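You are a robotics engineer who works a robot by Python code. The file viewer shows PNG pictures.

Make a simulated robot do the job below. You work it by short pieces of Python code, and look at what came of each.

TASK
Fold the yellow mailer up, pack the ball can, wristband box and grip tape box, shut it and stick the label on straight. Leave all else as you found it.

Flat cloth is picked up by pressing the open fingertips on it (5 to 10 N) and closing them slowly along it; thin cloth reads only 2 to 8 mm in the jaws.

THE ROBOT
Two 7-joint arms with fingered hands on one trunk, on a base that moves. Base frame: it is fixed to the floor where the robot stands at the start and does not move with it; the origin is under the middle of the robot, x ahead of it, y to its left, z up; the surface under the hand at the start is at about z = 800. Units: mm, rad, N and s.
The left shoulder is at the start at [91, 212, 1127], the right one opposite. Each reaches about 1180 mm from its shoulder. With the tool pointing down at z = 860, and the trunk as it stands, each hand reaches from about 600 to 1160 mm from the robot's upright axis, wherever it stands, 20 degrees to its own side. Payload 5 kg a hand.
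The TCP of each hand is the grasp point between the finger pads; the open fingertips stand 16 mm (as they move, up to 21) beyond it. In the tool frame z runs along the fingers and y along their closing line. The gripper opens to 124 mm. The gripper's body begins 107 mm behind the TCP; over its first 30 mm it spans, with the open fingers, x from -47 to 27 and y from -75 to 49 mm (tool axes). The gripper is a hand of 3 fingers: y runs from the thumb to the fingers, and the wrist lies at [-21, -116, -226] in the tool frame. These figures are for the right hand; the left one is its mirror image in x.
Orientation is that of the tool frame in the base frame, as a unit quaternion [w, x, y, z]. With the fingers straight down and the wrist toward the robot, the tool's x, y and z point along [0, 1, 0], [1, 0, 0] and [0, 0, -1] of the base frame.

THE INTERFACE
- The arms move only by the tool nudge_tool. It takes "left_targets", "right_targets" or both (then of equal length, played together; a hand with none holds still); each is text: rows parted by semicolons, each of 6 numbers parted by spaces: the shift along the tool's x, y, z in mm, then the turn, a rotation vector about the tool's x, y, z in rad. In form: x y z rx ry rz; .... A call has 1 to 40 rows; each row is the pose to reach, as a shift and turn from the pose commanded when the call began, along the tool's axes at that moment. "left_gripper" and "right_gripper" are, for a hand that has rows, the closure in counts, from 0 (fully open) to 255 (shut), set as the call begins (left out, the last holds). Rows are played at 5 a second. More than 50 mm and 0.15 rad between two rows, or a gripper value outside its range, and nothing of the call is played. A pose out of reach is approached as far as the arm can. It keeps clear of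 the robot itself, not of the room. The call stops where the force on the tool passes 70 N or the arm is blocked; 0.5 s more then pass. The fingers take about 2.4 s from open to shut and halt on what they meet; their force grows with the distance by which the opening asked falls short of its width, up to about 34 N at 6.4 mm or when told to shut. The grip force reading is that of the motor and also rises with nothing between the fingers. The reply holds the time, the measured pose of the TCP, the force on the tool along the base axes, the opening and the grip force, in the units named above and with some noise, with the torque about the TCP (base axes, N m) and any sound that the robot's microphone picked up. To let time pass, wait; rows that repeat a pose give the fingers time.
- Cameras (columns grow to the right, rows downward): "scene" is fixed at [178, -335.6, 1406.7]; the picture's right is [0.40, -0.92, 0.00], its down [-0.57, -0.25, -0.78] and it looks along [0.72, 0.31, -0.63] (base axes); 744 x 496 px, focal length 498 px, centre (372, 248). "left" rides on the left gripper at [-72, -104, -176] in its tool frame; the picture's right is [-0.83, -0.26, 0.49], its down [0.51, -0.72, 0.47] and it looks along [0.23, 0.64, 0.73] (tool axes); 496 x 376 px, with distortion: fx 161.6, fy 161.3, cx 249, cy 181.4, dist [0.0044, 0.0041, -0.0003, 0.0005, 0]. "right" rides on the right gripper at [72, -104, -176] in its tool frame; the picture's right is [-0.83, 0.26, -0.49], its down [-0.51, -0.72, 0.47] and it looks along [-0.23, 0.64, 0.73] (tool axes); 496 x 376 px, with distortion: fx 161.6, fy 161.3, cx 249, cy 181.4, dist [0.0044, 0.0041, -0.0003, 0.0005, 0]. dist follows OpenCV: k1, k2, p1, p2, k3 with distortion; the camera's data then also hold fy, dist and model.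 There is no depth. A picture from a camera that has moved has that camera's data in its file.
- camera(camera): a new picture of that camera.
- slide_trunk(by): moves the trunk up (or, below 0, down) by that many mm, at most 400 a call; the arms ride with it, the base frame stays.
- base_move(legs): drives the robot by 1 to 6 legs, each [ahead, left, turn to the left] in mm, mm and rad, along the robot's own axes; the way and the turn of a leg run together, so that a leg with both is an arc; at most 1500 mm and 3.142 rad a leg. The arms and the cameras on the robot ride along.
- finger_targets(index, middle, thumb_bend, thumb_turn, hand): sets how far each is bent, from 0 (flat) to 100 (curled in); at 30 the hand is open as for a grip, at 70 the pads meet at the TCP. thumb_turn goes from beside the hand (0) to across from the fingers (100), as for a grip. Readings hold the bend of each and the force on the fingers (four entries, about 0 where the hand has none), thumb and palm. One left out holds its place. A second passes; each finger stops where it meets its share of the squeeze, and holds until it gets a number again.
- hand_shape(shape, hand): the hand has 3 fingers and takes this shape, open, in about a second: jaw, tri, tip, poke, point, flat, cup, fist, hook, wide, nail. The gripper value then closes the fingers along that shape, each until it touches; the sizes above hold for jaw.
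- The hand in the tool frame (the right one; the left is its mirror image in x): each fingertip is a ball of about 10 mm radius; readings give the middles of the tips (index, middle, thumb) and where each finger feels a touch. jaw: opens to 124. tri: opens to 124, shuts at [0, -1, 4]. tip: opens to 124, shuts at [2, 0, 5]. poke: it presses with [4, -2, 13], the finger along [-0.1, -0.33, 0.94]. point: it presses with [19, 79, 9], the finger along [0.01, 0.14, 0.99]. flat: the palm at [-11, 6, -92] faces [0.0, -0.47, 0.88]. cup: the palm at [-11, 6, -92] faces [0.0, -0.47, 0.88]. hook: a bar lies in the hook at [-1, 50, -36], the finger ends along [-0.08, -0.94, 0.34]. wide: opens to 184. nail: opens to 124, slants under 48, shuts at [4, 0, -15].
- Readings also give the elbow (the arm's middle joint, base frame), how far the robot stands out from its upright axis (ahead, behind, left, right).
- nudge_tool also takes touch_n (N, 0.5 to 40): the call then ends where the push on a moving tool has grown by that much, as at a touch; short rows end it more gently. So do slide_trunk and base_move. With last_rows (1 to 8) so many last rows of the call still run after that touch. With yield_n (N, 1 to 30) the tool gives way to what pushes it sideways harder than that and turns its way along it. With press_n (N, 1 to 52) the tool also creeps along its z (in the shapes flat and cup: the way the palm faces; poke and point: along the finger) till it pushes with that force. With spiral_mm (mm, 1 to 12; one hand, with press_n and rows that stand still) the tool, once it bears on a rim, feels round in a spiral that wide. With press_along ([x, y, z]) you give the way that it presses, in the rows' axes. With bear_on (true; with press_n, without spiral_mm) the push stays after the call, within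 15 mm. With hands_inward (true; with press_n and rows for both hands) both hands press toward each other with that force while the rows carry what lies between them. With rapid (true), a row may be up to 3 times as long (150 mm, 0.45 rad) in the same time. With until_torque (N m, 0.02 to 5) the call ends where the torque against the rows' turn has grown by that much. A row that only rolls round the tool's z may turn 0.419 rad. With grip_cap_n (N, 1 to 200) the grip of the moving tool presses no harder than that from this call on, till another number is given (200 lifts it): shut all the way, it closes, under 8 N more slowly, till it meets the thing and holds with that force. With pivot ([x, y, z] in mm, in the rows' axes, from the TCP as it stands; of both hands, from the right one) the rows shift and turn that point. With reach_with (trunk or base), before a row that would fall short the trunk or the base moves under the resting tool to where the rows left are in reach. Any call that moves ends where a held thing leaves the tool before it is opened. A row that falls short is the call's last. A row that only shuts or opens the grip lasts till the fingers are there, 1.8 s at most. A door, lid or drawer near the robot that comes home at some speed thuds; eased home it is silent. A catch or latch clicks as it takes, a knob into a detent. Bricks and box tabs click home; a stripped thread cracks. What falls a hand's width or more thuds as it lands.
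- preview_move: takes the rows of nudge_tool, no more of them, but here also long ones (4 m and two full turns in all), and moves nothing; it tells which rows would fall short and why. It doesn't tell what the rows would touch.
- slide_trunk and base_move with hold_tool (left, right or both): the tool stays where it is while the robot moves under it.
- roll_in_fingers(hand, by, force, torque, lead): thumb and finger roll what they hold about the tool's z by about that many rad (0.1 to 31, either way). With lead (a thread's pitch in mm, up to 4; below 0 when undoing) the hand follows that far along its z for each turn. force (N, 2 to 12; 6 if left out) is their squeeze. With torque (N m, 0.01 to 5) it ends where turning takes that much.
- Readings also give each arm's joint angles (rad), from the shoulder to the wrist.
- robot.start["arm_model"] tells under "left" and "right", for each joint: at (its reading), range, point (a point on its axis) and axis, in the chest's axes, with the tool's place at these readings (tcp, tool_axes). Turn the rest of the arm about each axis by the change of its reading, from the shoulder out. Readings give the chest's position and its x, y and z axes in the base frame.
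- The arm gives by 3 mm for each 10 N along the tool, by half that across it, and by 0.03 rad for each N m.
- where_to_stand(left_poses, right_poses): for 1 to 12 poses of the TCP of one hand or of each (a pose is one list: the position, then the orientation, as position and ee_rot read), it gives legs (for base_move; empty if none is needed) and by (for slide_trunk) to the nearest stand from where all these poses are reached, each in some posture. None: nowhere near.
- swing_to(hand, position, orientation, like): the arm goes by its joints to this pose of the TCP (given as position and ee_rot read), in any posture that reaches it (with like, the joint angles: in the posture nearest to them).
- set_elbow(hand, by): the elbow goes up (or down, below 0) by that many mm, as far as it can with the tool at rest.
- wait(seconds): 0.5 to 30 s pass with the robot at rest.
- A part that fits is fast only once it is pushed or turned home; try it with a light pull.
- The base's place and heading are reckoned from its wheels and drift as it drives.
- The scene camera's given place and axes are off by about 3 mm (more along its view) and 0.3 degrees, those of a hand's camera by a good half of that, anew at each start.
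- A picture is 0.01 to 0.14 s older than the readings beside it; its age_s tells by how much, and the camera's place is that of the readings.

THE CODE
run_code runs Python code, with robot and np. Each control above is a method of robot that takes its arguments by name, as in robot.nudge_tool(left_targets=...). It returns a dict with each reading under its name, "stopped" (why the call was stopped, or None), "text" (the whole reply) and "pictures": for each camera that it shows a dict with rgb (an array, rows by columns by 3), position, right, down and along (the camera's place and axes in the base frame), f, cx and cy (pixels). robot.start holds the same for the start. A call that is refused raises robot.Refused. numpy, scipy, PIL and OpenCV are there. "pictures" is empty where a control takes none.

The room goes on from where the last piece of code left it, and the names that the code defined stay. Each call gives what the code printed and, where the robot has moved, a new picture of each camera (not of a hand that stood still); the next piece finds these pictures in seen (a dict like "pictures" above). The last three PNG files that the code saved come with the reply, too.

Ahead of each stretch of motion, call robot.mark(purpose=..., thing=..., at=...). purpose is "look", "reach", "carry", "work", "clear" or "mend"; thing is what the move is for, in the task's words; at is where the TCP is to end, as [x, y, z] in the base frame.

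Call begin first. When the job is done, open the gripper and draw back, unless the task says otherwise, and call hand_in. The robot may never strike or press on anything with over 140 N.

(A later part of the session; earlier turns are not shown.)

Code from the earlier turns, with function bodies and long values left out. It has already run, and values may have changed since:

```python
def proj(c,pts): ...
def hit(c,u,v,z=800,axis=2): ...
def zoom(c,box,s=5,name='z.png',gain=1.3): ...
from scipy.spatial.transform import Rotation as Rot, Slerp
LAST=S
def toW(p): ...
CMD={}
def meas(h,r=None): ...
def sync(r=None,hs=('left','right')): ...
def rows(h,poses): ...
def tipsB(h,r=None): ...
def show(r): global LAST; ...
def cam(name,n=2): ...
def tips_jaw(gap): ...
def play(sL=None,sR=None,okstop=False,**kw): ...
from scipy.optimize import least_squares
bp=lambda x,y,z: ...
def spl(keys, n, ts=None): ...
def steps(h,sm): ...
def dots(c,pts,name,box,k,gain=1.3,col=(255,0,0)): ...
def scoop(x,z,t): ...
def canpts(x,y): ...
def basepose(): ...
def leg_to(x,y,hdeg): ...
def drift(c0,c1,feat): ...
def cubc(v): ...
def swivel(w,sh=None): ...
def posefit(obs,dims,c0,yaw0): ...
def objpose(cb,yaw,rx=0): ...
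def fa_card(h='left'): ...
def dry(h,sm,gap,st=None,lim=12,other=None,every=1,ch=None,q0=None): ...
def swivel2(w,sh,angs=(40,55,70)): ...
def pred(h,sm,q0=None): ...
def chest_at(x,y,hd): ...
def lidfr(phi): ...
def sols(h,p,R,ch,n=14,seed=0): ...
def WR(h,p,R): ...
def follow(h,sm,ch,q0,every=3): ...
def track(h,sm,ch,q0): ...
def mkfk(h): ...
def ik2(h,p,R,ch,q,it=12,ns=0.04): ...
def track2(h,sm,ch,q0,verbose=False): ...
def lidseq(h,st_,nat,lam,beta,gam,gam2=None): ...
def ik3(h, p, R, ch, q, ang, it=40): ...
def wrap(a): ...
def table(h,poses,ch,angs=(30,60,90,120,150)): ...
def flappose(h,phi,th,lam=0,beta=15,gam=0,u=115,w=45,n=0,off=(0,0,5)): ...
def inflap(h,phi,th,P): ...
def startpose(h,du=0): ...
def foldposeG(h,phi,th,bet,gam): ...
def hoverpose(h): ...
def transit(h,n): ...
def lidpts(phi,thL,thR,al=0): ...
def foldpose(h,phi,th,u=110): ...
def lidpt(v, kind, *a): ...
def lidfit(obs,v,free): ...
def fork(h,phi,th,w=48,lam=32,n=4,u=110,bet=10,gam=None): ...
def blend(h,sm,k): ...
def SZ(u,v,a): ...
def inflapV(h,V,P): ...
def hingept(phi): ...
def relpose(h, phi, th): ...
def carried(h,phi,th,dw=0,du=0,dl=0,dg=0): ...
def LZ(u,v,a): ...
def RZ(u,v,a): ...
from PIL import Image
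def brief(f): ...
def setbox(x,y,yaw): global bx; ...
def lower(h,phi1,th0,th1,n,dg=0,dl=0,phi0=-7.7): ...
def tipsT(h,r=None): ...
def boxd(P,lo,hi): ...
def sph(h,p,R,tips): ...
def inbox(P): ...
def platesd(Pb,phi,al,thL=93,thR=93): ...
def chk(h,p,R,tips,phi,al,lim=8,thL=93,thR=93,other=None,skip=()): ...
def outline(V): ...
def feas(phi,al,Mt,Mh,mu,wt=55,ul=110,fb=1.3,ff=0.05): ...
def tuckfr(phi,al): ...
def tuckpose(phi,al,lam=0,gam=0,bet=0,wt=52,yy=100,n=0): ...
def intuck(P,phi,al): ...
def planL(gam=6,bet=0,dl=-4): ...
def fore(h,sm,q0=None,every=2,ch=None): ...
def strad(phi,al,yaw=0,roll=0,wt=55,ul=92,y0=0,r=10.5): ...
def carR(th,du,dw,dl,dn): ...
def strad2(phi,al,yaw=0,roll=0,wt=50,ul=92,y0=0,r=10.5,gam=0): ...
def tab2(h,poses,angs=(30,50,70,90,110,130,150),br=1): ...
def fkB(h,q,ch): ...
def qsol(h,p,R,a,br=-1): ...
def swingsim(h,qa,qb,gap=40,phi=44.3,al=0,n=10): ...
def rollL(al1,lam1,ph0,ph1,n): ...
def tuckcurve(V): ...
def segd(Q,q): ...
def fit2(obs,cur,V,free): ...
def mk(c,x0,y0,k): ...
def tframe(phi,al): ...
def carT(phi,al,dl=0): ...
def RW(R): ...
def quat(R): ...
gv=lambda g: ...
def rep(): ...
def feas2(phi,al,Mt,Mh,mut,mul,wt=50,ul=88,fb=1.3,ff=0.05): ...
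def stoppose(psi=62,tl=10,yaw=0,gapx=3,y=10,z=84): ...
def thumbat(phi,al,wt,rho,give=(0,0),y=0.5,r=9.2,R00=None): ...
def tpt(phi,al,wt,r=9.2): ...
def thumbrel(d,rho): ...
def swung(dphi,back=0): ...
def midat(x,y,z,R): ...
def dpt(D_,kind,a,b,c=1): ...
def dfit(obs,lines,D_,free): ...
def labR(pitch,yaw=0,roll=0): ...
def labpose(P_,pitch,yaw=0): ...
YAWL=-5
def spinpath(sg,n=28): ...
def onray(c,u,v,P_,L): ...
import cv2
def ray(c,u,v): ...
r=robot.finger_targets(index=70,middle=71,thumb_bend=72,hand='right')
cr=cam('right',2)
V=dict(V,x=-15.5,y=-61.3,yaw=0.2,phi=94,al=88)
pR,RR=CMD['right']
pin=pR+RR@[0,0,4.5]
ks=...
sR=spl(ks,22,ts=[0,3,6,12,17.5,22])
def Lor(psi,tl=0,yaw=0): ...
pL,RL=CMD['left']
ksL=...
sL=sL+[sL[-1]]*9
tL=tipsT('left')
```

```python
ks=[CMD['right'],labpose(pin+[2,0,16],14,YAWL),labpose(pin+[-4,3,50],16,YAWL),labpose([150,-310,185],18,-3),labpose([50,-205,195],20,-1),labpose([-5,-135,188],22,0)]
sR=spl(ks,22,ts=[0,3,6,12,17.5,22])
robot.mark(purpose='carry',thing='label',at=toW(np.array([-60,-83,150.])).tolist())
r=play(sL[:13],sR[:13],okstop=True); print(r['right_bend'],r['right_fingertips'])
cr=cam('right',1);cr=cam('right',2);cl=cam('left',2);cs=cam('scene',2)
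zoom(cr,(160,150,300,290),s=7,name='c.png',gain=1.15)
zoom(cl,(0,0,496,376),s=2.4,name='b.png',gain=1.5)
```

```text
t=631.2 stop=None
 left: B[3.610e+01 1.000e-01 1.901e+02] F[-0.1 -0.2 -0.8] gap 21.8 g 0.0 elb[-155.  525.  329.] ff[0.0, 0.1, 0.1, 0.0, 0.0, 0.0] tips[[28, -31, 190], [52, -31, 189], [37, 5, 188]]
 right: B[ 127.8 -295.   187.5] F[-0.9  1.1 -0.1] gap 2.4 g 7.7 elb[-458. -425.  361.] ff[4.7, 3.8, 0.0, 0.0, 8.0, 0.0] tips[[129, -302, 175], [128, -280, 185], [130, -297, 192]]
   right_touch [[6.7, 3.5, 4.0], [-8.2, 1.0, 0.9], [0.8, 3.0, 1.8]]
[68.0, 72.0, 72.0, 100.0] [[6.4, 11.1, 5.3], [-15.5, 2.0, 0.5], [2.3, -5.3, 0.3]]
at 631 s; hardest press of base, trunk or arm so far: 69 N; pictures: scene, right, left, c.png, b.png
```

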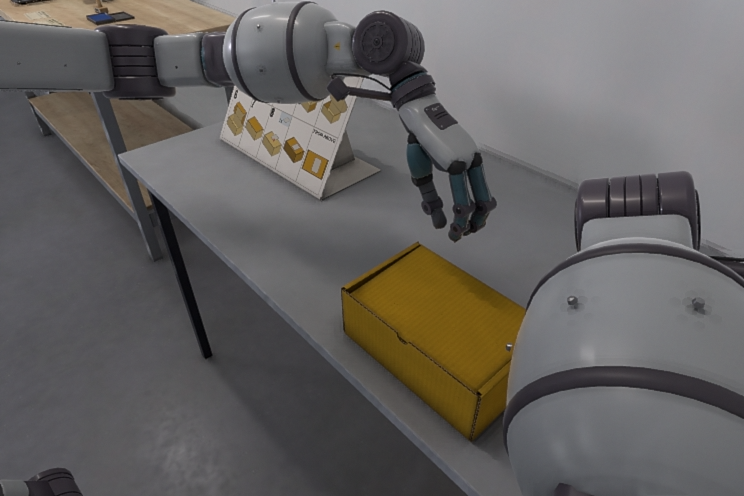

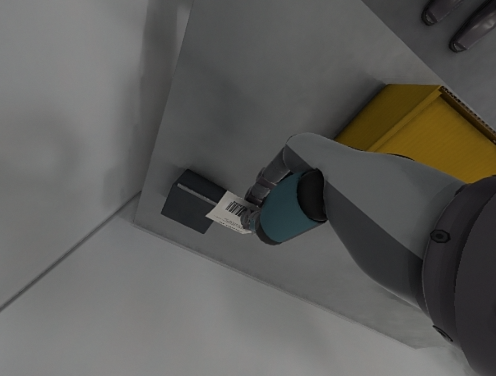

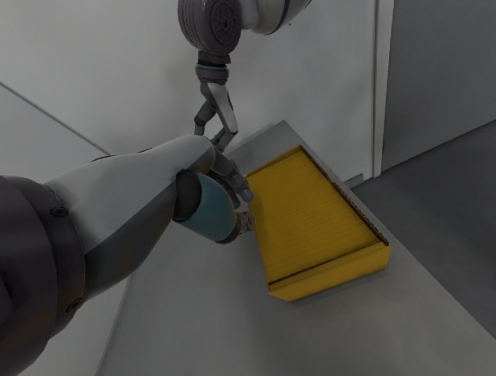

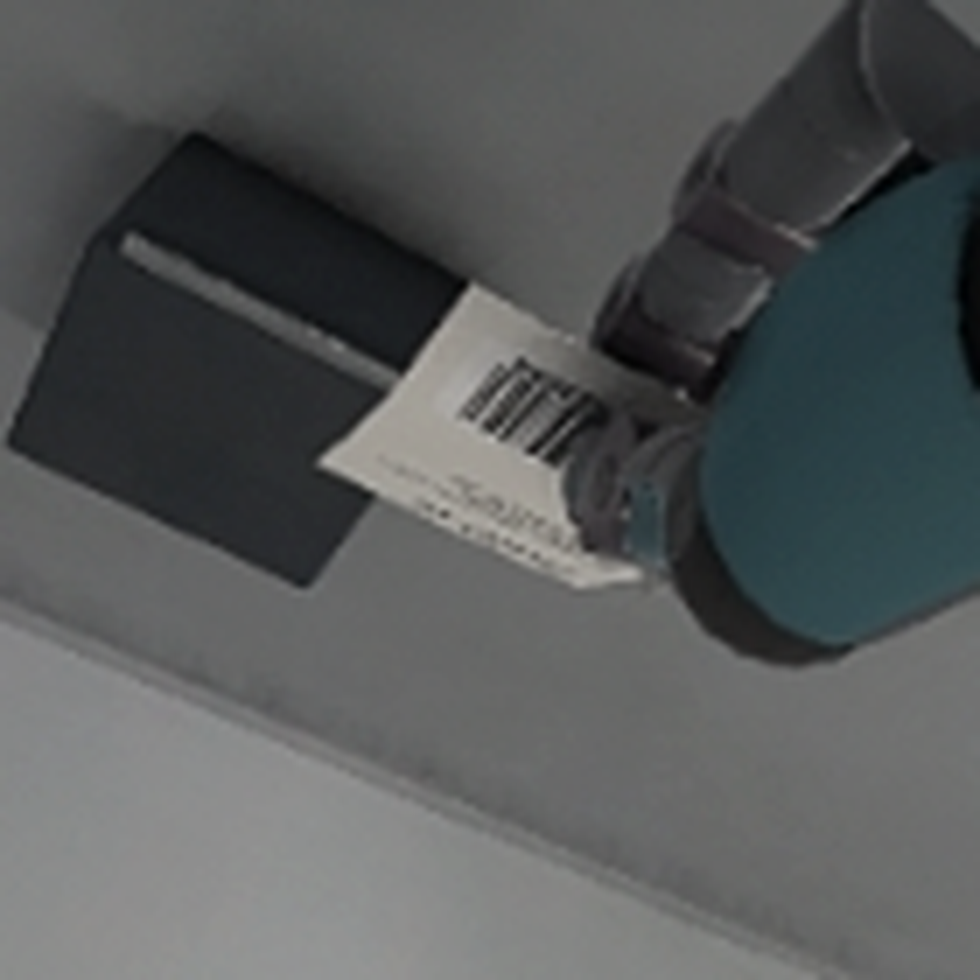

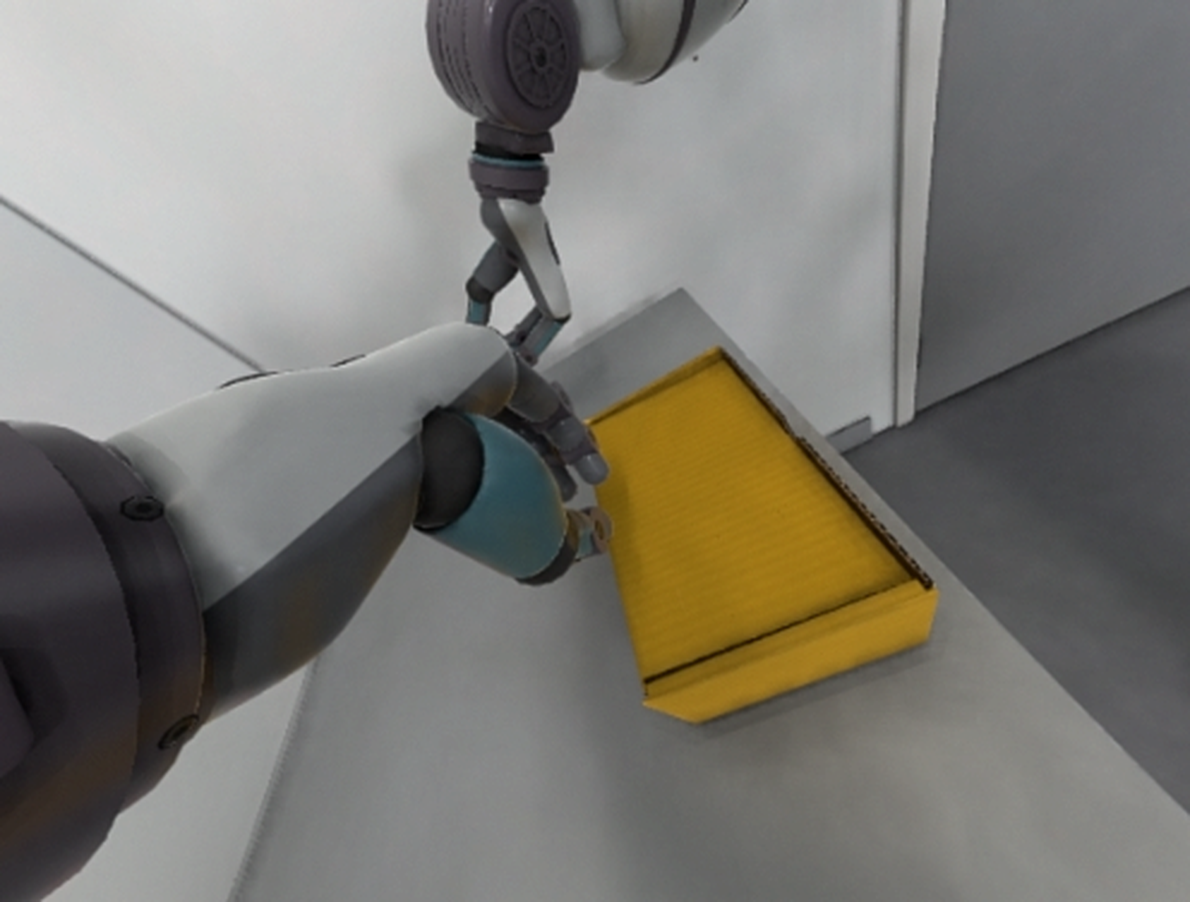

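```python
pR,RR=meas('right',LAST); pin=pR+RR@[3.7,3,3]
R_=mk(cr,160,150,7)
for nm,uv,L in (('NR',(472,281),40),('FR',(318,462),108),('FL',(578,587),110)):
    q=onray(*R_(*uv),pin,L); print(nm,[((k-pin).round().tolist()) for k in q])
cs=cam('scene',8)
zoom(cs,(275,120,345,190),s=14,name='a.png',gain=1.2)
```

```text
NR [[-9.0, -38.0, -12.0], [-9.0, -38.0, -12.0]]
FR [[-50.0, -53.0, 80.0], [90.0, -41.0, -44.0]]
FL [[-60.0, -27.0, 88.0], [93.0, 37.0, -46.0]]
at 631 s; hardest press of base, trunk or arm so far: 69 N; pictures: a.png
```

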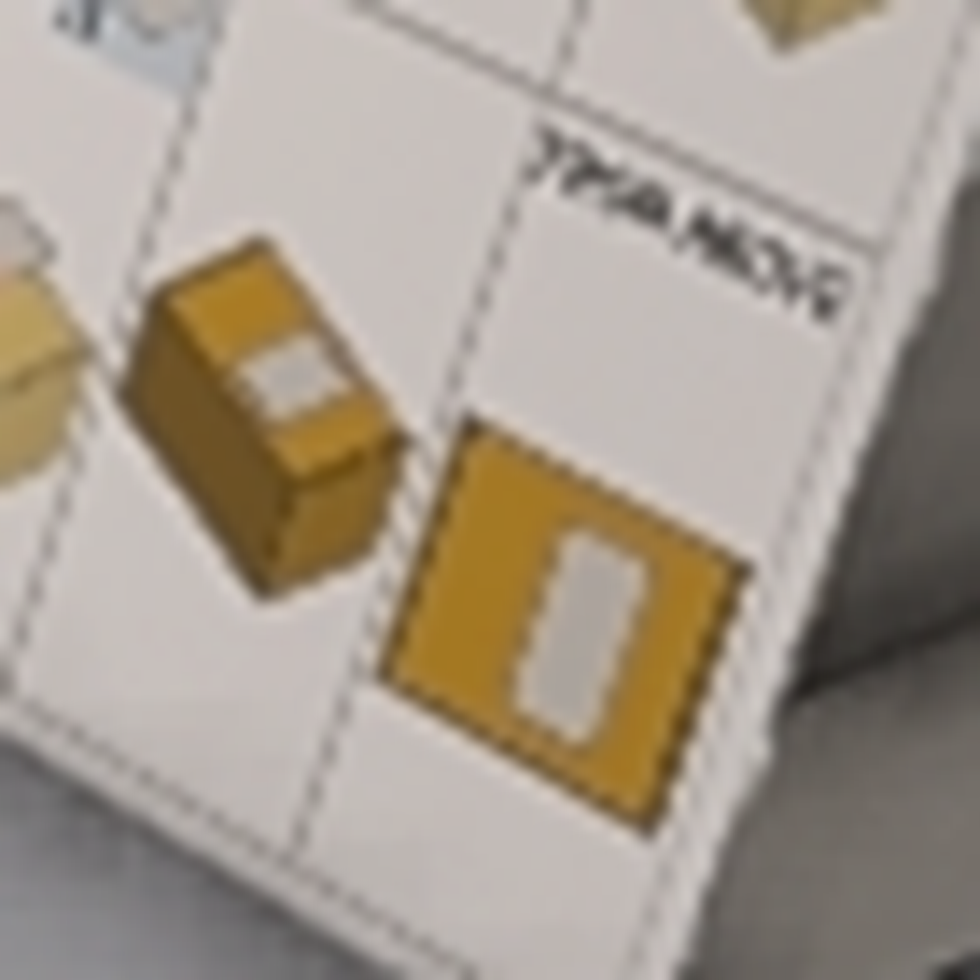

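```python
src=np.float32([[468,415],[752,570],[650,835],[378,682]]); dst=np.float32([[81,129],[81,-129],[-81,-129],[-81,129]])
Hm=cv2.getPerspectiveTransform(src,dst)
q=cv2.perspectiveTransform(np.float32([[[570,515],[662,566],[592,755],[503,703]]]),Hm)[0]; print(q.round(),q.mean(0))
im=np.array(Image.open('a.png').convert('RGB'))
dst2=np.float32([[100,100],[100+774,100],[100+774,100+486],[100,100+486]])
w=cv2.warpPerspective(im,cv2.getPerspectiveTransform(src,dst2),(974,686)); Image.fromarray(w).save('b.png')
b=w[:,:,2].astype(float); m=(b>125)[130:556,130:844]; ys,xs=np.nonzero(m); print(81-(ys.mean()+30)/3,129-(xs.mean()+30)/3,m.sum()/9,np.ptp(xs)/3,np.ptp(ys)/3)
```

```text
[[ 59.  23.]
 [ 59. -61.]
 [-56. -61.]
 [-55.  23.]] [  1.6278839 -18.678675 ]
0.33985427478114616 -17.021507574566243 7065.555555555556 72.66666666666667 107.0
at 631 s; hardest press of base, trunk or arm so far: 69 N; pictures: b.png
```

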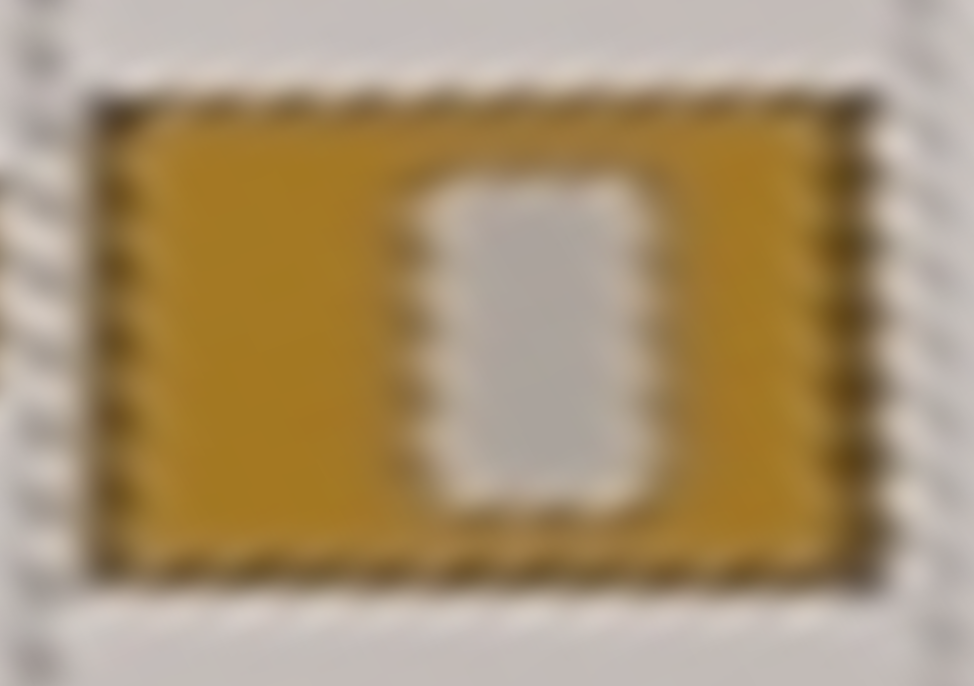

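```python
sync(LAST)
def pinpose(P_,pitch,yaw=0,roll=0):
    R=labR(pitch,yaw,roll); return np.array(P_,float)-R@[3.7,3,3],R
hov=pinpose([-42,-77.5,177],29,-2)
ks=[CMD['right'],pinpose([55,-205,200],22,-2),pinpose([-25,-100,192],27,-2),hov]
sR=spl(ks,14,ts=[0,5,11,14]); print(steps('right',sR))
othL=('left',*meas('left',LAST),tipsT('left'))
print([chk('right',*sR[i],tipsT('right'),94,88,lim=45,other=othL) for i in (6,10,13)])
r=play(None,sR,okstop=True); print(r['right_bend'],r['right_fingertips'],r['right_joint angles'])
cr=cam('right',1);cr=cam('right',3);cl=cam('left',3);cs=cam('scene',3)
def lidz(x): return 102.5-(82-x)*0.073
TG=np.array([bp(x,y,lidz(x)) for x in (58,-58) for y in (21.5,-56.5)])
dots(cr,TG,'c.png',(150,130,330,310),6,gain=1.3)
dots(cl,TG,'b.png',(220,110,400,310),5.4,gain=1.5)
dots(cs,TG,'a.png',(330,200,580,450),4,gain=1.4)
```

```text
(np.float64(25.2), 0.015)
[[], ['hand:midT 45'], ['front:midK 42']]
t=634.4 stop=None
 left: B[ 35.9  -0.3 190.4] F[-0.   0.5  0.5] gap 21.8 g 0.0 elb[-155.  525.  329.] ff[0.0, 0.1, 0.0, 0.0, 0.1, 0.1] tips[[28, -31, 190], [51, -32, 189], [37, 5, 188]]
 right: B[-43.2 -74.1 181.3] F[-0.3 -0.1  0.4] gap 2.4 g 8.0 elb[-429. -404.  324.] ff[4.6, 3.6, 0.0, 0.0, 7.9, 0.0] tips[[-44, -81, 169], [-43, -59, 179], [-40, -76, 184]]
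   right_touch [[6.6, 4.2, 3.1], [-8.2, 1.0, 0.7], [0.6, 2.4, 1.9]]
[68.0, 72.0, 72.0, 100.0] [[6.4, 11.1, 5.3], [-15.5, 2.0, 0.5], [1.8, -3.7, 1.2]] [1.147, 1.138, -0.836, 2.334, 0.922, -1.56, -2.093]
at 634 s; hardest press of base, trunk or arm so far: 69 N; pictures: scene, right, c.png, b.png, a.png
```

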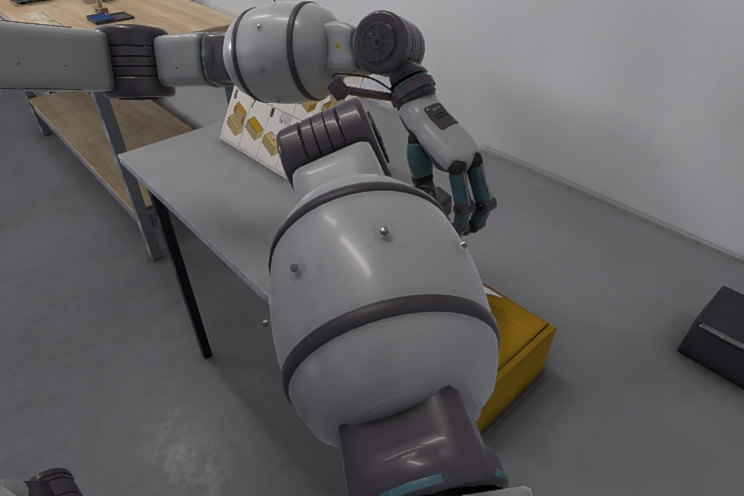

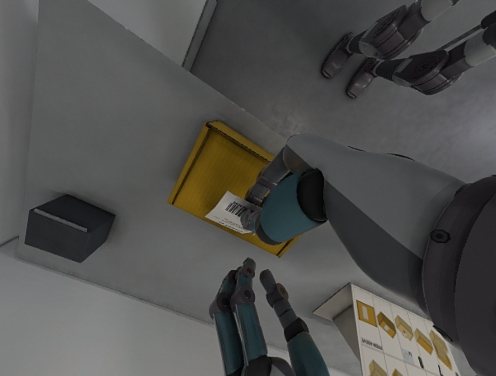

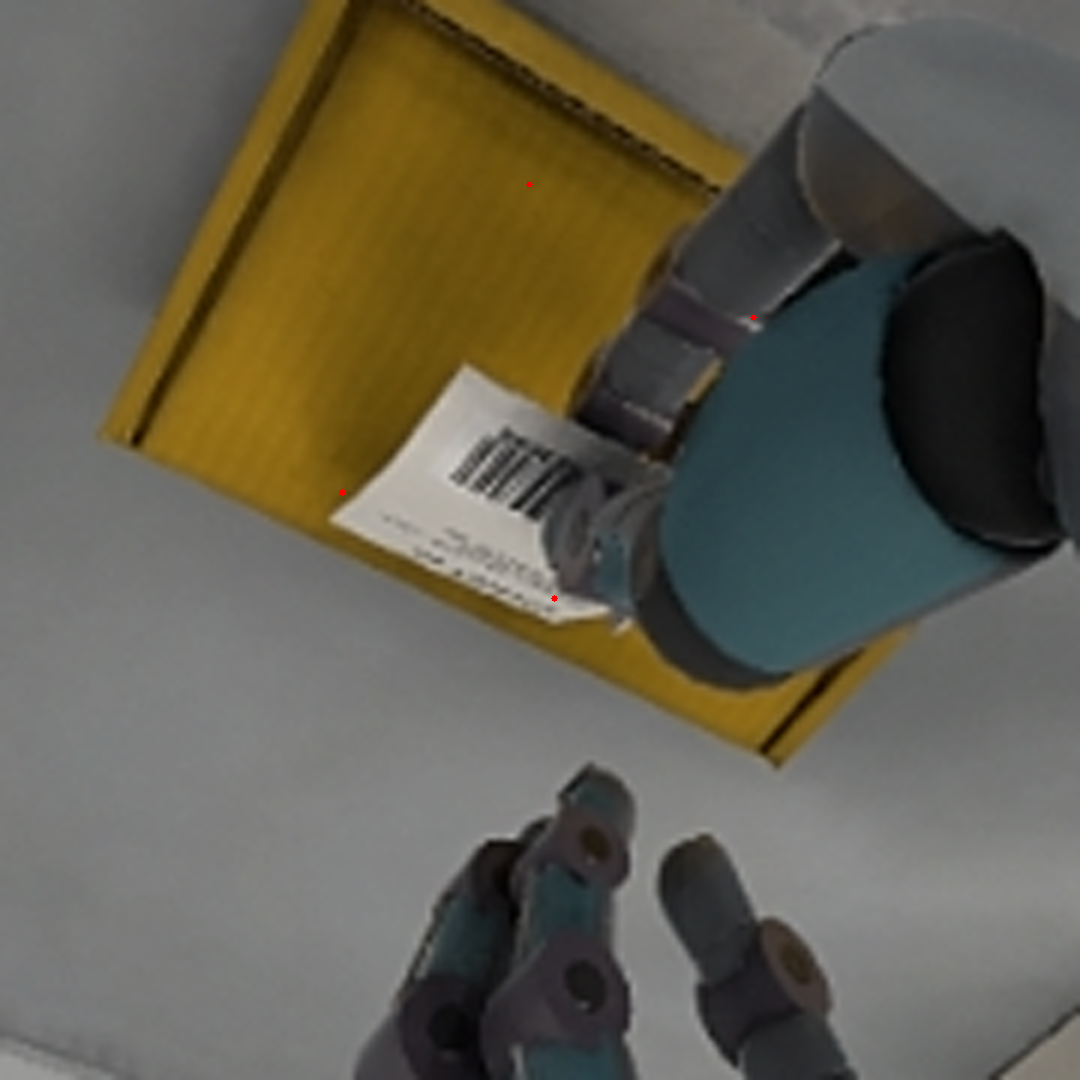

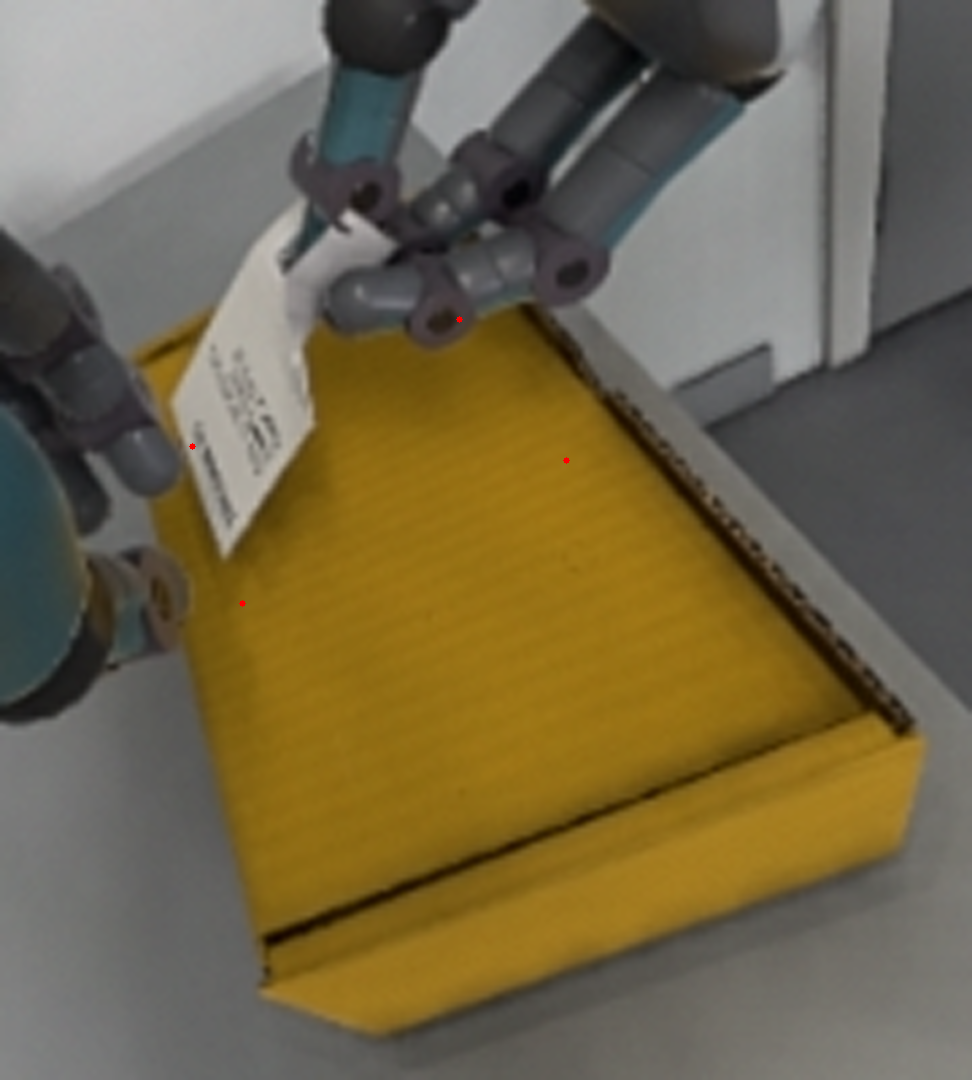

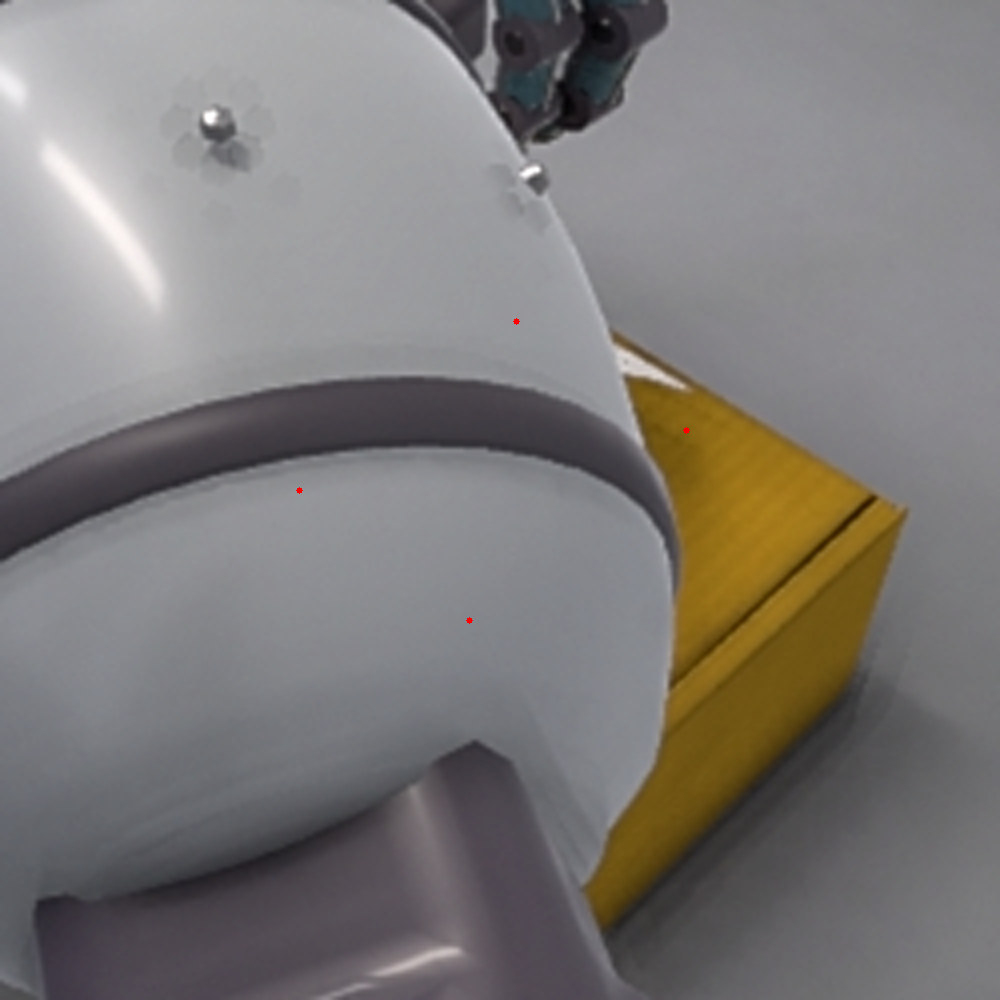

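```python
def fixcam(c,obs,w=0.35):
    def mod(z):
        d=dict(c); Q=Rot.from_rotvec(z[3:]/300).as_matrix()
        d['position']=np.array(c['position'])+z[:3]
        for k in ('right','down','along'): d[k]=Q@np.array(c[k])
        return d
    f=lambda z:np.concatenate([np.array(proj(mod(z),P_)).ravel()-[u,v] for u,v,P_ in obs]+[z*w*0.3])
    r=least_squares(f,np.zeros(6)); return mod(r.x),r.x.round(1),r.fun[:-6].round(1)
def tri(L):
    A=np.zeros((3,3));b=np.zeros(3)
    for c,u,v in L:
        o,d=ray(c,u,v); M=np.eye(3)-np.outer(d,d); A+=M;b+=M@o
    P_=np.linalg.solve(A,b); return P_,[round(float(np.linalg.norm(np.cross(P_-ray(c,u,v)[0],ray(c,u,v)[1]))),1) for c,u,v in L]
zoom(cr,(150,105,330,285),s=6,name='c.png',gain=1.5)
def zp(x0,y0,k,u,v): return x0+u/k-0.5,y0+v/k-0.5
cr2,a,b=fixcam(cr,[(*zp(150,130,6,98,436),bp(82,-129,101.5)),(*zp(150,130,6,778,770),bp(82,129,101.5)),(206.5,122.5,bp(-81,-129,101.5))]); print(a,b)
cl2,a,b=fixcam(cl,[(*zp(220,110,5.4,258,992),bp(82,129,101.5)),(*zp(220,110,5.4,924,737),bp(-81,129,101.5)),(*zp(220,110,5.4,128,353),bp(82,-129,101.5)),(*zp(220,110,5.4,385,1037),bp(82,129,0)),(*zp(220,110,5.4,905,845),bp(-81,129,0))]); print(a,b)
for CRx,CLx in ((cr,cl),(cr2,cl2)):
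    FR=tri([(CRx,*zp(150,130,6,330,520)),(CLx,*zp(220,110,5.4,172,402)),(cs,*zp(330,200,4,694,391))]); FL=tri([(CRx,*zp(150,130,6,556,624)),(CLx,*zp(220,110,5.4,225,560))])
    print('FR',inbox(FR[0]).round(1),FR[1],'FL',inbox(FL[0]).round(1),FL[1],np.linalg.norm(FR[0]-FL[0]).round(1))
pR,RR=meas('right',LAST); pin=pR+RR@[3.7,3,3]; print('pin',inbox(pin).round(1))
print('NR',[inbox(q).round(1) for q in onray(cr2,*zp(150,130,6,465,364),pin,41)])
```

```text
[ 4.7 -4.1 -1.5  1.3  0.2  4.2] [ 0.3 -0.2  0.   0.1 -0.4  0.1]
[-5.2 -0.1 -4.7 -0.8 -3.9  3.8] [ 0.4 -1.2  0.3 -0.  -2.3  0.7  0.9 -0.9 -0.2  1.7]
FR [[ 52.6 -58.2 124.9]] [1.8, 1.4, 0.4] FL [[ 52.   18.7 122.1]] [1.3, 1.3] 77.0
FR [[ 54.4 -57.9 123.4]] [0.4, 0.3, 0.1] FL [[ 53.4  18.7 120.3]] [0.6, 0.6] 76.6
pin [[-26.7 -16.5 177.3]]
NR [array([[-33.4, -56.1, 168.6]]), array([[-33.4, -56.1, 168.6]])]
at 634 s; hardest press of base, trunk or arm so far: 69 N; pictures: c.png
```

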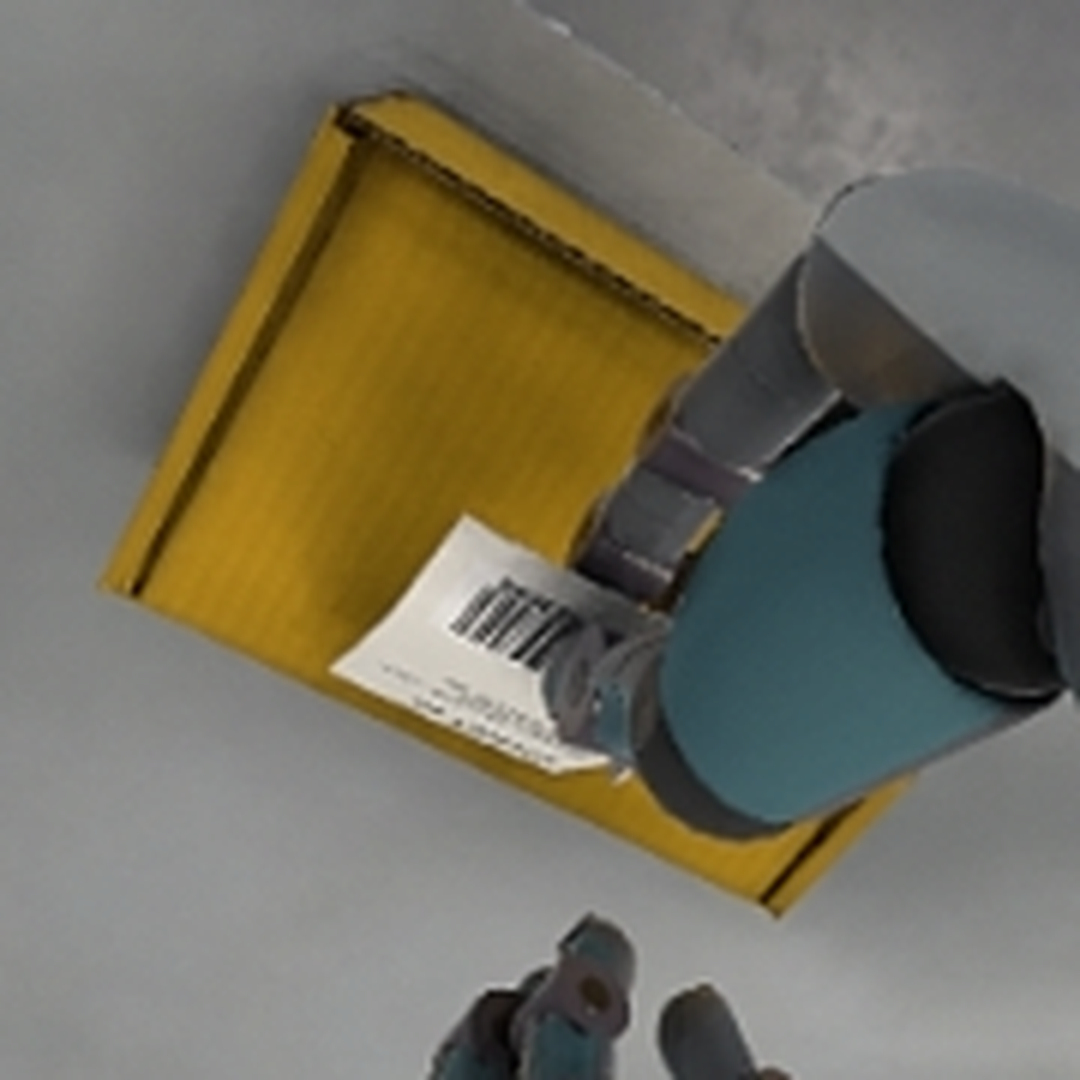

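```python
sync(LAST,['right']); pR,RR=CMD['right']; pin0=pR+RR@[3.7,3,3]; pb0=inbox(pin0)[0]
def pinrel(x,y,z,dp,dr=2.0,dyaw=0):
    R=Rot.from_euler('z',dyaw,degrees=True).as_matrix()@Rot.from_euler('y',dp,degrees=True).as_matrix()@Rot.from_euler('x',dr,degrees=True).as_matrix()@RR
    return bp(x,y,z)-R@[3.7,3,3],R
sR=[pinrel(-24.5,-16.4,170,0,1),pinrel(-23,-16.3,163,0),pinrel(-22.7,-16.3,158,0),pinrel(-23,-16.3,155,0),pinrel(-25.5,-16.3,151,1.5),pinrel(-28.5,-16.3,146,3.2),pinrel(-31,-16.3,142,5)]
print(chk('right',*sR[-1],tipsT('right'),94,88,lim=25,other=othL))
r=play(None,sR,okstop=True); print(r['right_bend'],r['right_fingertips'])
cr=cam('right',1);cr=cam('right',3);cl=cam('left',3);cs=cam('scene',3)
dots(cr,TG,'c.png',(150,105,330,285),6,gain=1.4)
dots(cl,TG,'b.png',(220,110,400,310),5.4,gain=1.5)
dots(cs,TG,'a.png',(430,230,580,400),6,gain=1.4)
```

```text
['front:midK 12', 'lid:midK 22', 'tuck:midK 23']
t=636.2 stop=None
 left: B[ 36.1  -0.2 190.3] F[0.1 0.  0.9] gap 21.8 g 0.1 elb[-155.  525.  329.] ff[0.1, 0.1, 0.0, 0.0, 0.0, 0.0] tips[[28, -31, 190], [52, -32, 189], [37, 5, 188]]
 right: B[-47.5 -74.3 147.7] F[0.7 0.3 0.4] gap 2.4 g 7.4 elb[-433. -403.  318.] ff[4.6, 3.6, 0.0, 0.0, 7.9, 0.0] tips[[-50, -80, 135], [-48, -59, 146], [-44, -76, 150]]
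   right_touch [[6.7, 4.2, 4.0], [-8.4, 1.7, 0.7], [0.9, 3.2, 2.4]]
[68.0, 72.0, 72.0, 100.0] [[6.4, 11.1, 5.3], [-15.5, 2.0, 0.5], [1.8, -3.7, 1.2]]
at 636 s; hardest press of base, trunk or arm so far: 69 N; pictures: scene, right, c.png, b.png, a.png
```

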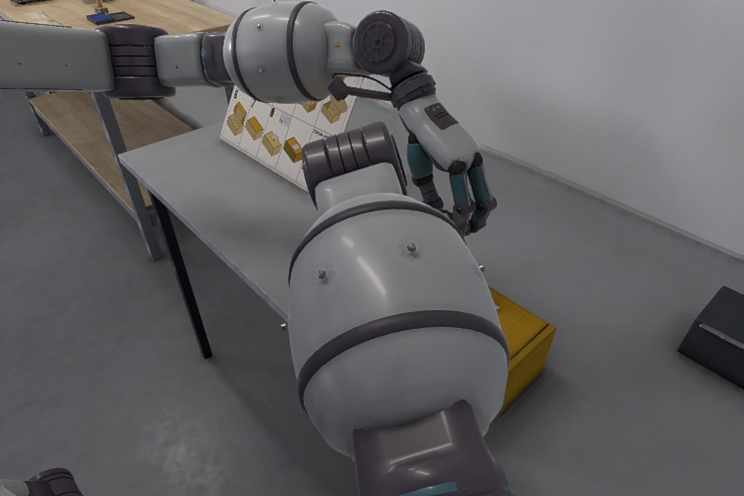

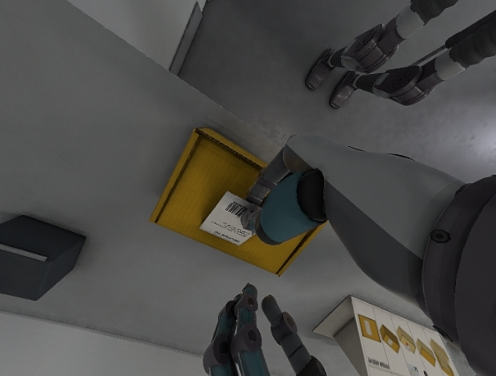

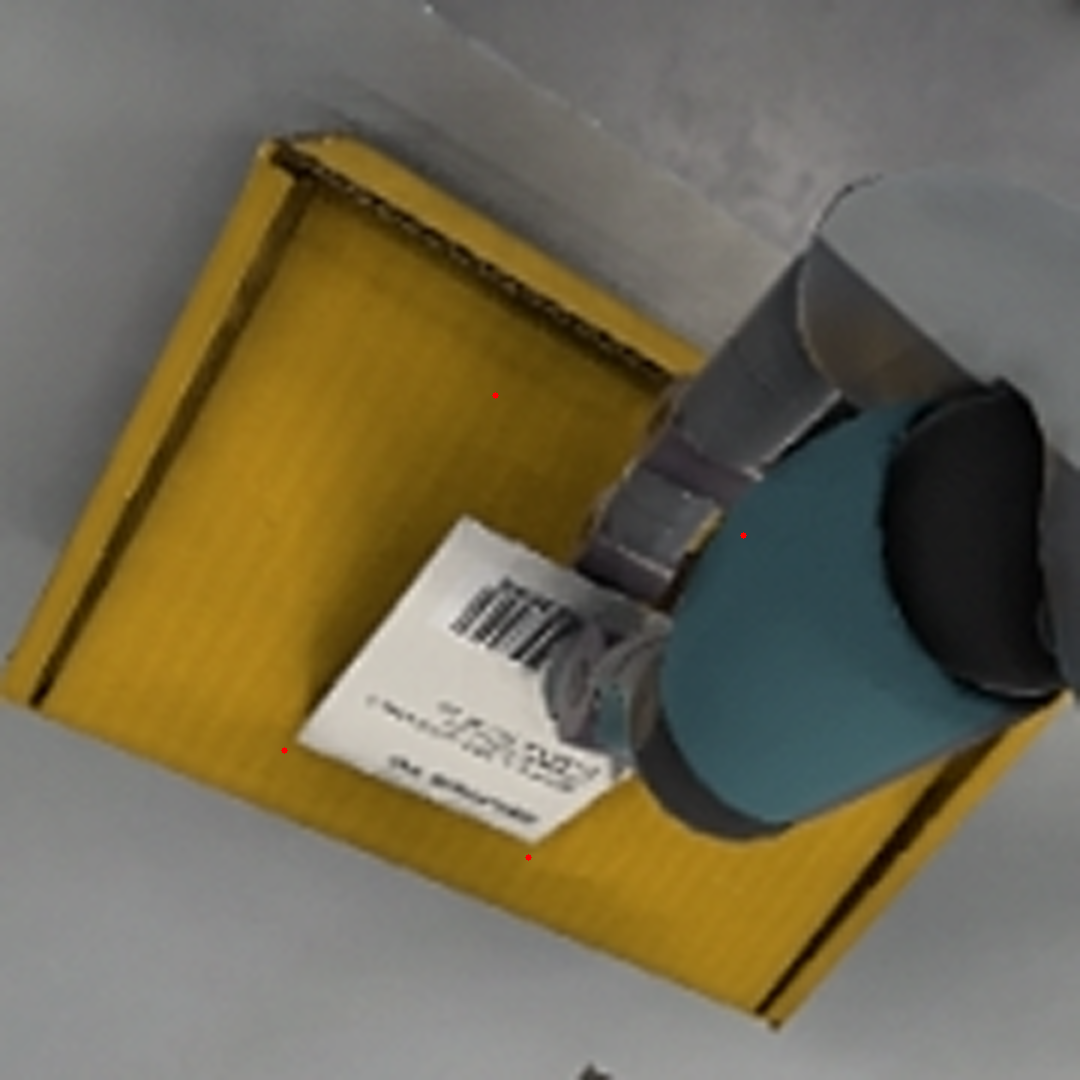

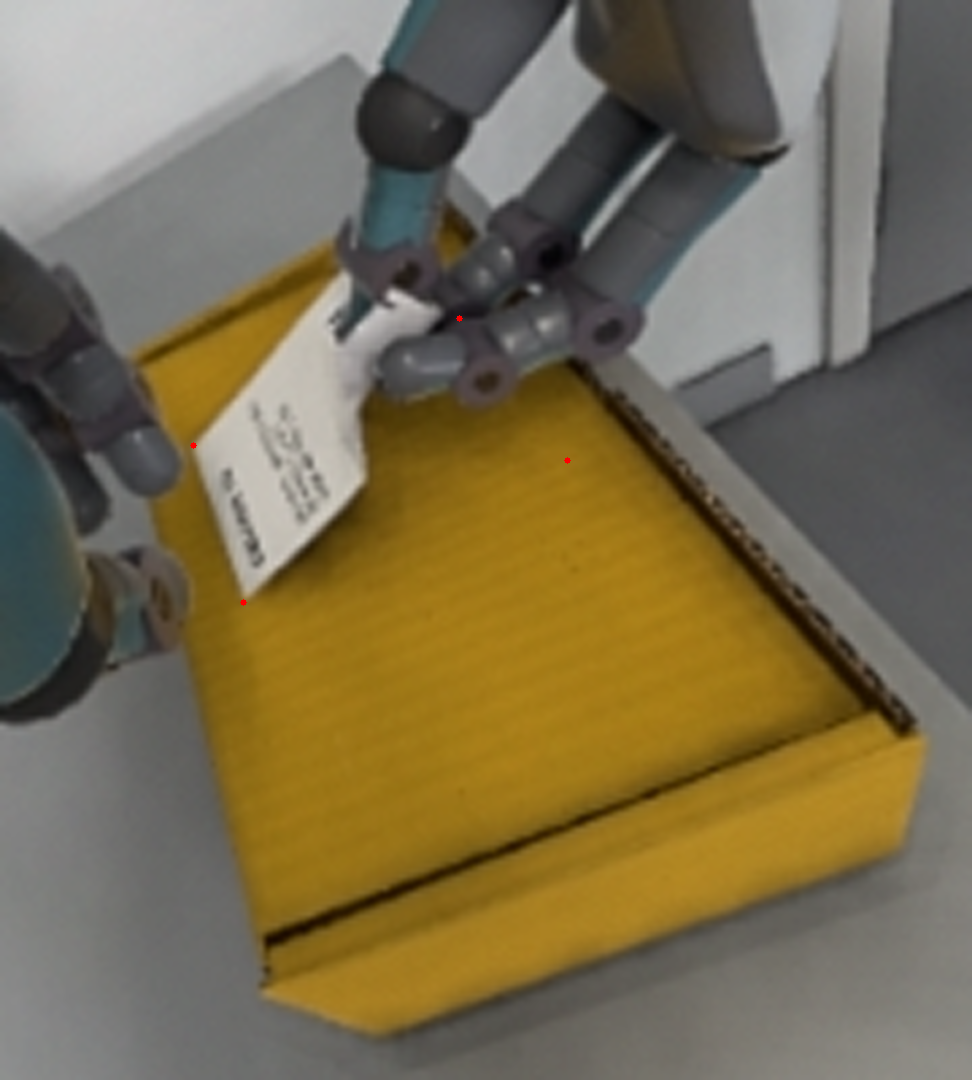

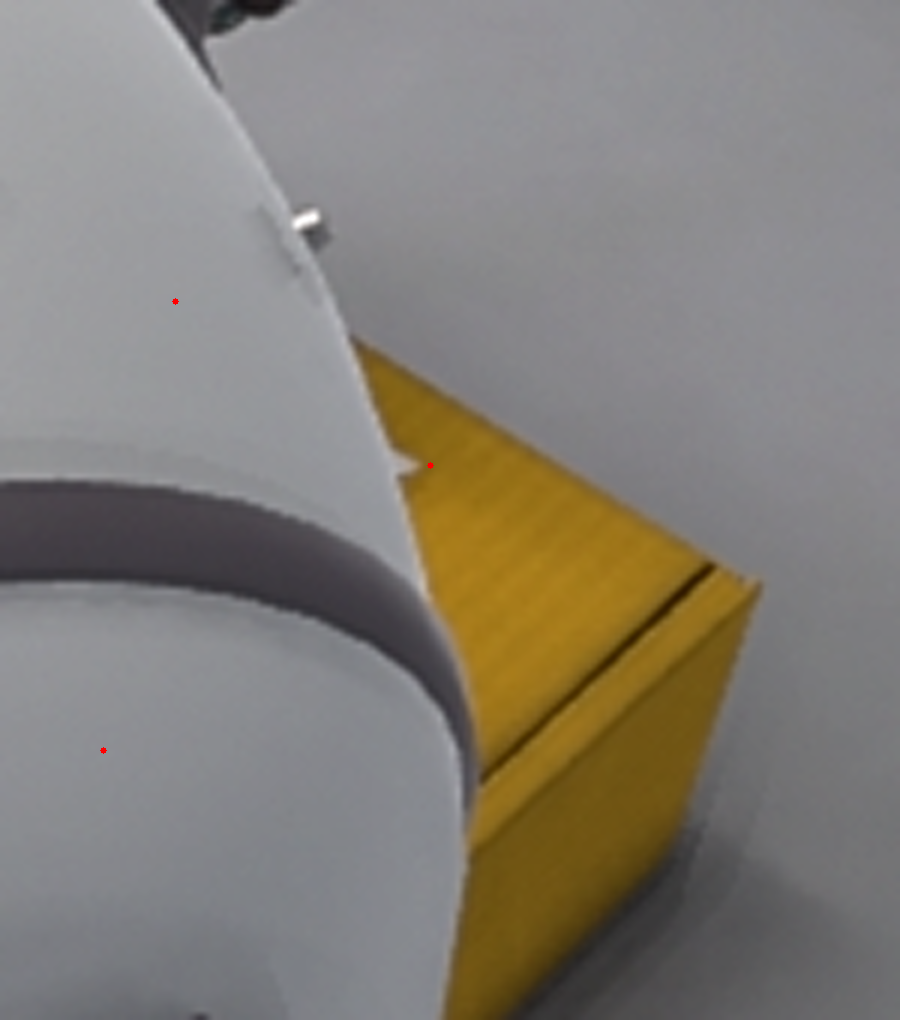

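```python
def onlid(c,u,v):
    q=hit(c,u,v,z=100)
    for _ in range(3): q=hit(c,u,v,z=lidz(inbox(q)[0,0])+0.5)
    return inbox(q)[0].round(1)
cr2,a,b=fixcam(cr,[(*zp(150,105,6,-2,692),bp(82,-129,101.5)),(*zp(150,105,6,778,1029),bp(82,129,101.5)),(*zp(150,105,6,264,140),bp(-81,-129,101.5))]); print(a,b)
cl2,a,b=fixcam(cl,[(*zp(220,110,5.4,258,992),bp(82,129,101.5)),(*zp(220,110,5.4,924,737),bp(-81,129,101.5)),(*zp(220,110,5.4,128,353),bp(82,-129,101.5)),(*zp(220,110,5.4,385,1037),bp(82,129,0)),(*zp(220,110,5.4,905,845),bp(-81,129,0))])
print(onlid(cr2,*zp(150,105,6,296,739)),onlid(cr2,*zp(150,105,6,536,843)),onlid(cl2,*zp(220,110,5.4,194,443)),onlid(cl2,*zp(220,110,5.4,246,600)),onlid(cs,*zp(430,230,6,423,467)))
print(inbox(tri([(cr2,*zp(150,105,6,296,739)),(cl2,*zp(220,110,5.4,194,443)),(cs,*zp(430,230,6,423,467))])[0]).round(1),inbox(tri([(cr2,*zp(150,105,6,536,843)),(cl2,*zp(220,110,5.4,246,600))])[0]).round(1))
sync(LAST,['left'])
tLn=np.array([[-8,28,5],[15.6,28,4.7],[0,-28,2.5]])
def lpress(x,y,h,RL_):   # middle fingertip centre h above the lid at box (x,y)
    return bp(x,y,lidz(x)+h)-RL_@tLn[1],RL_
for yw in (12,-12):
    RLp=Lor(88,8,yw); p,R=lpress(50,-43,11.5,RLp); print(yw,inbox(p+tLn@R.T).round(1).tolist())
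othR=('right',*meas('right',LAST),tipsT('right'))
RLp=Lor(88,8,12); p,R=lpress(50,-43,11.5,RLp)
print(chk('left',p,R,tLn*[-1,1,1],94,88,lim=40,other=othR,skip=('lid',)))
```

```text
[ 1.9  3.2 -0.5 -2.9 -2.9  0.3] [-0.4 -0.1  0.3 -0.2  0.2  0.3]
[ 57.6 -54.4 101.2] [ 56.4  21.8 101.1] [ 57.2 -54.  101.2] [ 55.6  23.5 101.1] [ 55.9 -55.8 101.1]
[[ 57.6 -54.8 100.2]] [[ 56.5  22.4 100.1]]
12 [[27.1, -47.8, 114.7], [50.0, -43.0, 111.7], [23.5, 8.7, 114.1]]
-12 [[27.1, -38.1, 114.7], [50.0, -43.0, 111.7], [46.8, 15.0, 114.1]]
['back:midT 19', 'hand:th 33']
at 636 s; hardest press of base, trunk or arm so far: 69 N; pictures: none, as the robot has not moved
```

```python
RLp=Lor(85.5,9,-12)
ks=[CMD['left'],lpress(50,-45,42,RLp),lpress(50,-45,22,RLp)]
sL=spl(ks,6,ts=[0,4,6]); print(steps('left',sL))
robot.mark(purpose='work',thing='label (press its far end on)',at=toW(lpress(50,-45,11,RLp)[0]).tolist())
r=play(sL,None,left_gripper=206); print(inbox(tipsB('left')).round(1).tolist(),r['left_fingertips'])
tLn=np.array(r['left_fingertips'],float)
sL=[lpress(50,-45,h,RLp) for h in (18,15,12,9.5,7,5)]
r=play(sL,None,touch_n=8); print(inbox(tipsB('left')).round(1).tolist(),r['left_fingertips'])
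cr=cam('right',3);cl=cam('left',3)
dots(cr,TG,'c.png',(150,125,330,305),6,gain=1.4)
zoom(cl,(190,100,370,300),s=5.4,name='b.png',gain=1.5)
```

```text
(np.float64(31.7), 0.062)
t=637.9 stop=None
 left: B[ 24.6 -73.4 126.7] F[-0.2 -0.2  0. ] gap 31.7 g 0.0 elb[-151.  405.  317.] ff[0.1, 0.1, 0.1, 0.1, 0.0, 0.0] tips[[10, -99, 125], [34, -104, 121], [29, -46, 121]]
 right: B[-47.3 -74.6 147.7] F[ 0.1 -0.6 -0.4] gap 2.3 g 7.4 elb[-433. -403.  318.] ff[4.4, 3.7, 0.0, 0.0, 7.9, 0.0] tips[[-49, -81, 135], [-48, -59, 146], [-44, -77, 150]]
   right_touch [[7.9, 4.0, 4.0], [-7.5, 1.0, 1.7], [1.2, 3.7, 2.1]]
[[25.7, -37.3, 124.9], [49.4, -42.6, 121.3], [44.5, 15.5, 120.8]] [[-8.4, 27.2, 5.3], [16.1, 27.4, 5.0], [-0.5, -28.4, 3.8]]
t=639.5 stop=stopped in row 6 (left hand): the force on the tool changed by as much as was asked; the commanded pose now lies on the row's line, as far along as the tool got
 left: B[ 24.1 -75.2 119.6] F[-0.  -0.2  1.2] gap 34.2 g 0.0 elb[-150.  403.  317.] ff[0.1, 0.0, 0.0, 0.1, 1.1, 0.1] tips[[10, -100, 118], [33, -105, 114], [29, -48, 113]]
 right: B[-47.5 -74.3 147.6] F[0.5 0.6 0.7] gap 2.3 g 7.7 elb[-433. -403.  318.] ff[4.6, 3.6, 0.0, 0.0, 7.8, 0.0] tips[[-50, -80, 135], [-48, -59, 146], [-44, -76, 150]]
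   left_touch [None, None, [2.3, -31.9, 16.2]]
   right_touch [[6.6, 4.2, 3.6], [-8.3, 1.0, 0.5], [1.6, 2.8, 2.3]]
   stopped in row 6 (left hand) the force on the tool changed by as much as was asked; the commanded pose now lies on the row's line, as far along as the tool got
  off by left [-1.2  0.6  9.1]
[[25.1, -39.1, 117.8], [48.8, -44.3, 114.2], [44.9, 13.4, 113.5]] [[-8.4, 27.2, 5.3], [16.1, 27.4, 5.0], [0.4, -28.3, 4.0]]
at 640 s; hardest press of base, trunk or arm so far: 69 N; pictures: scene, left, c.png, b.png
```

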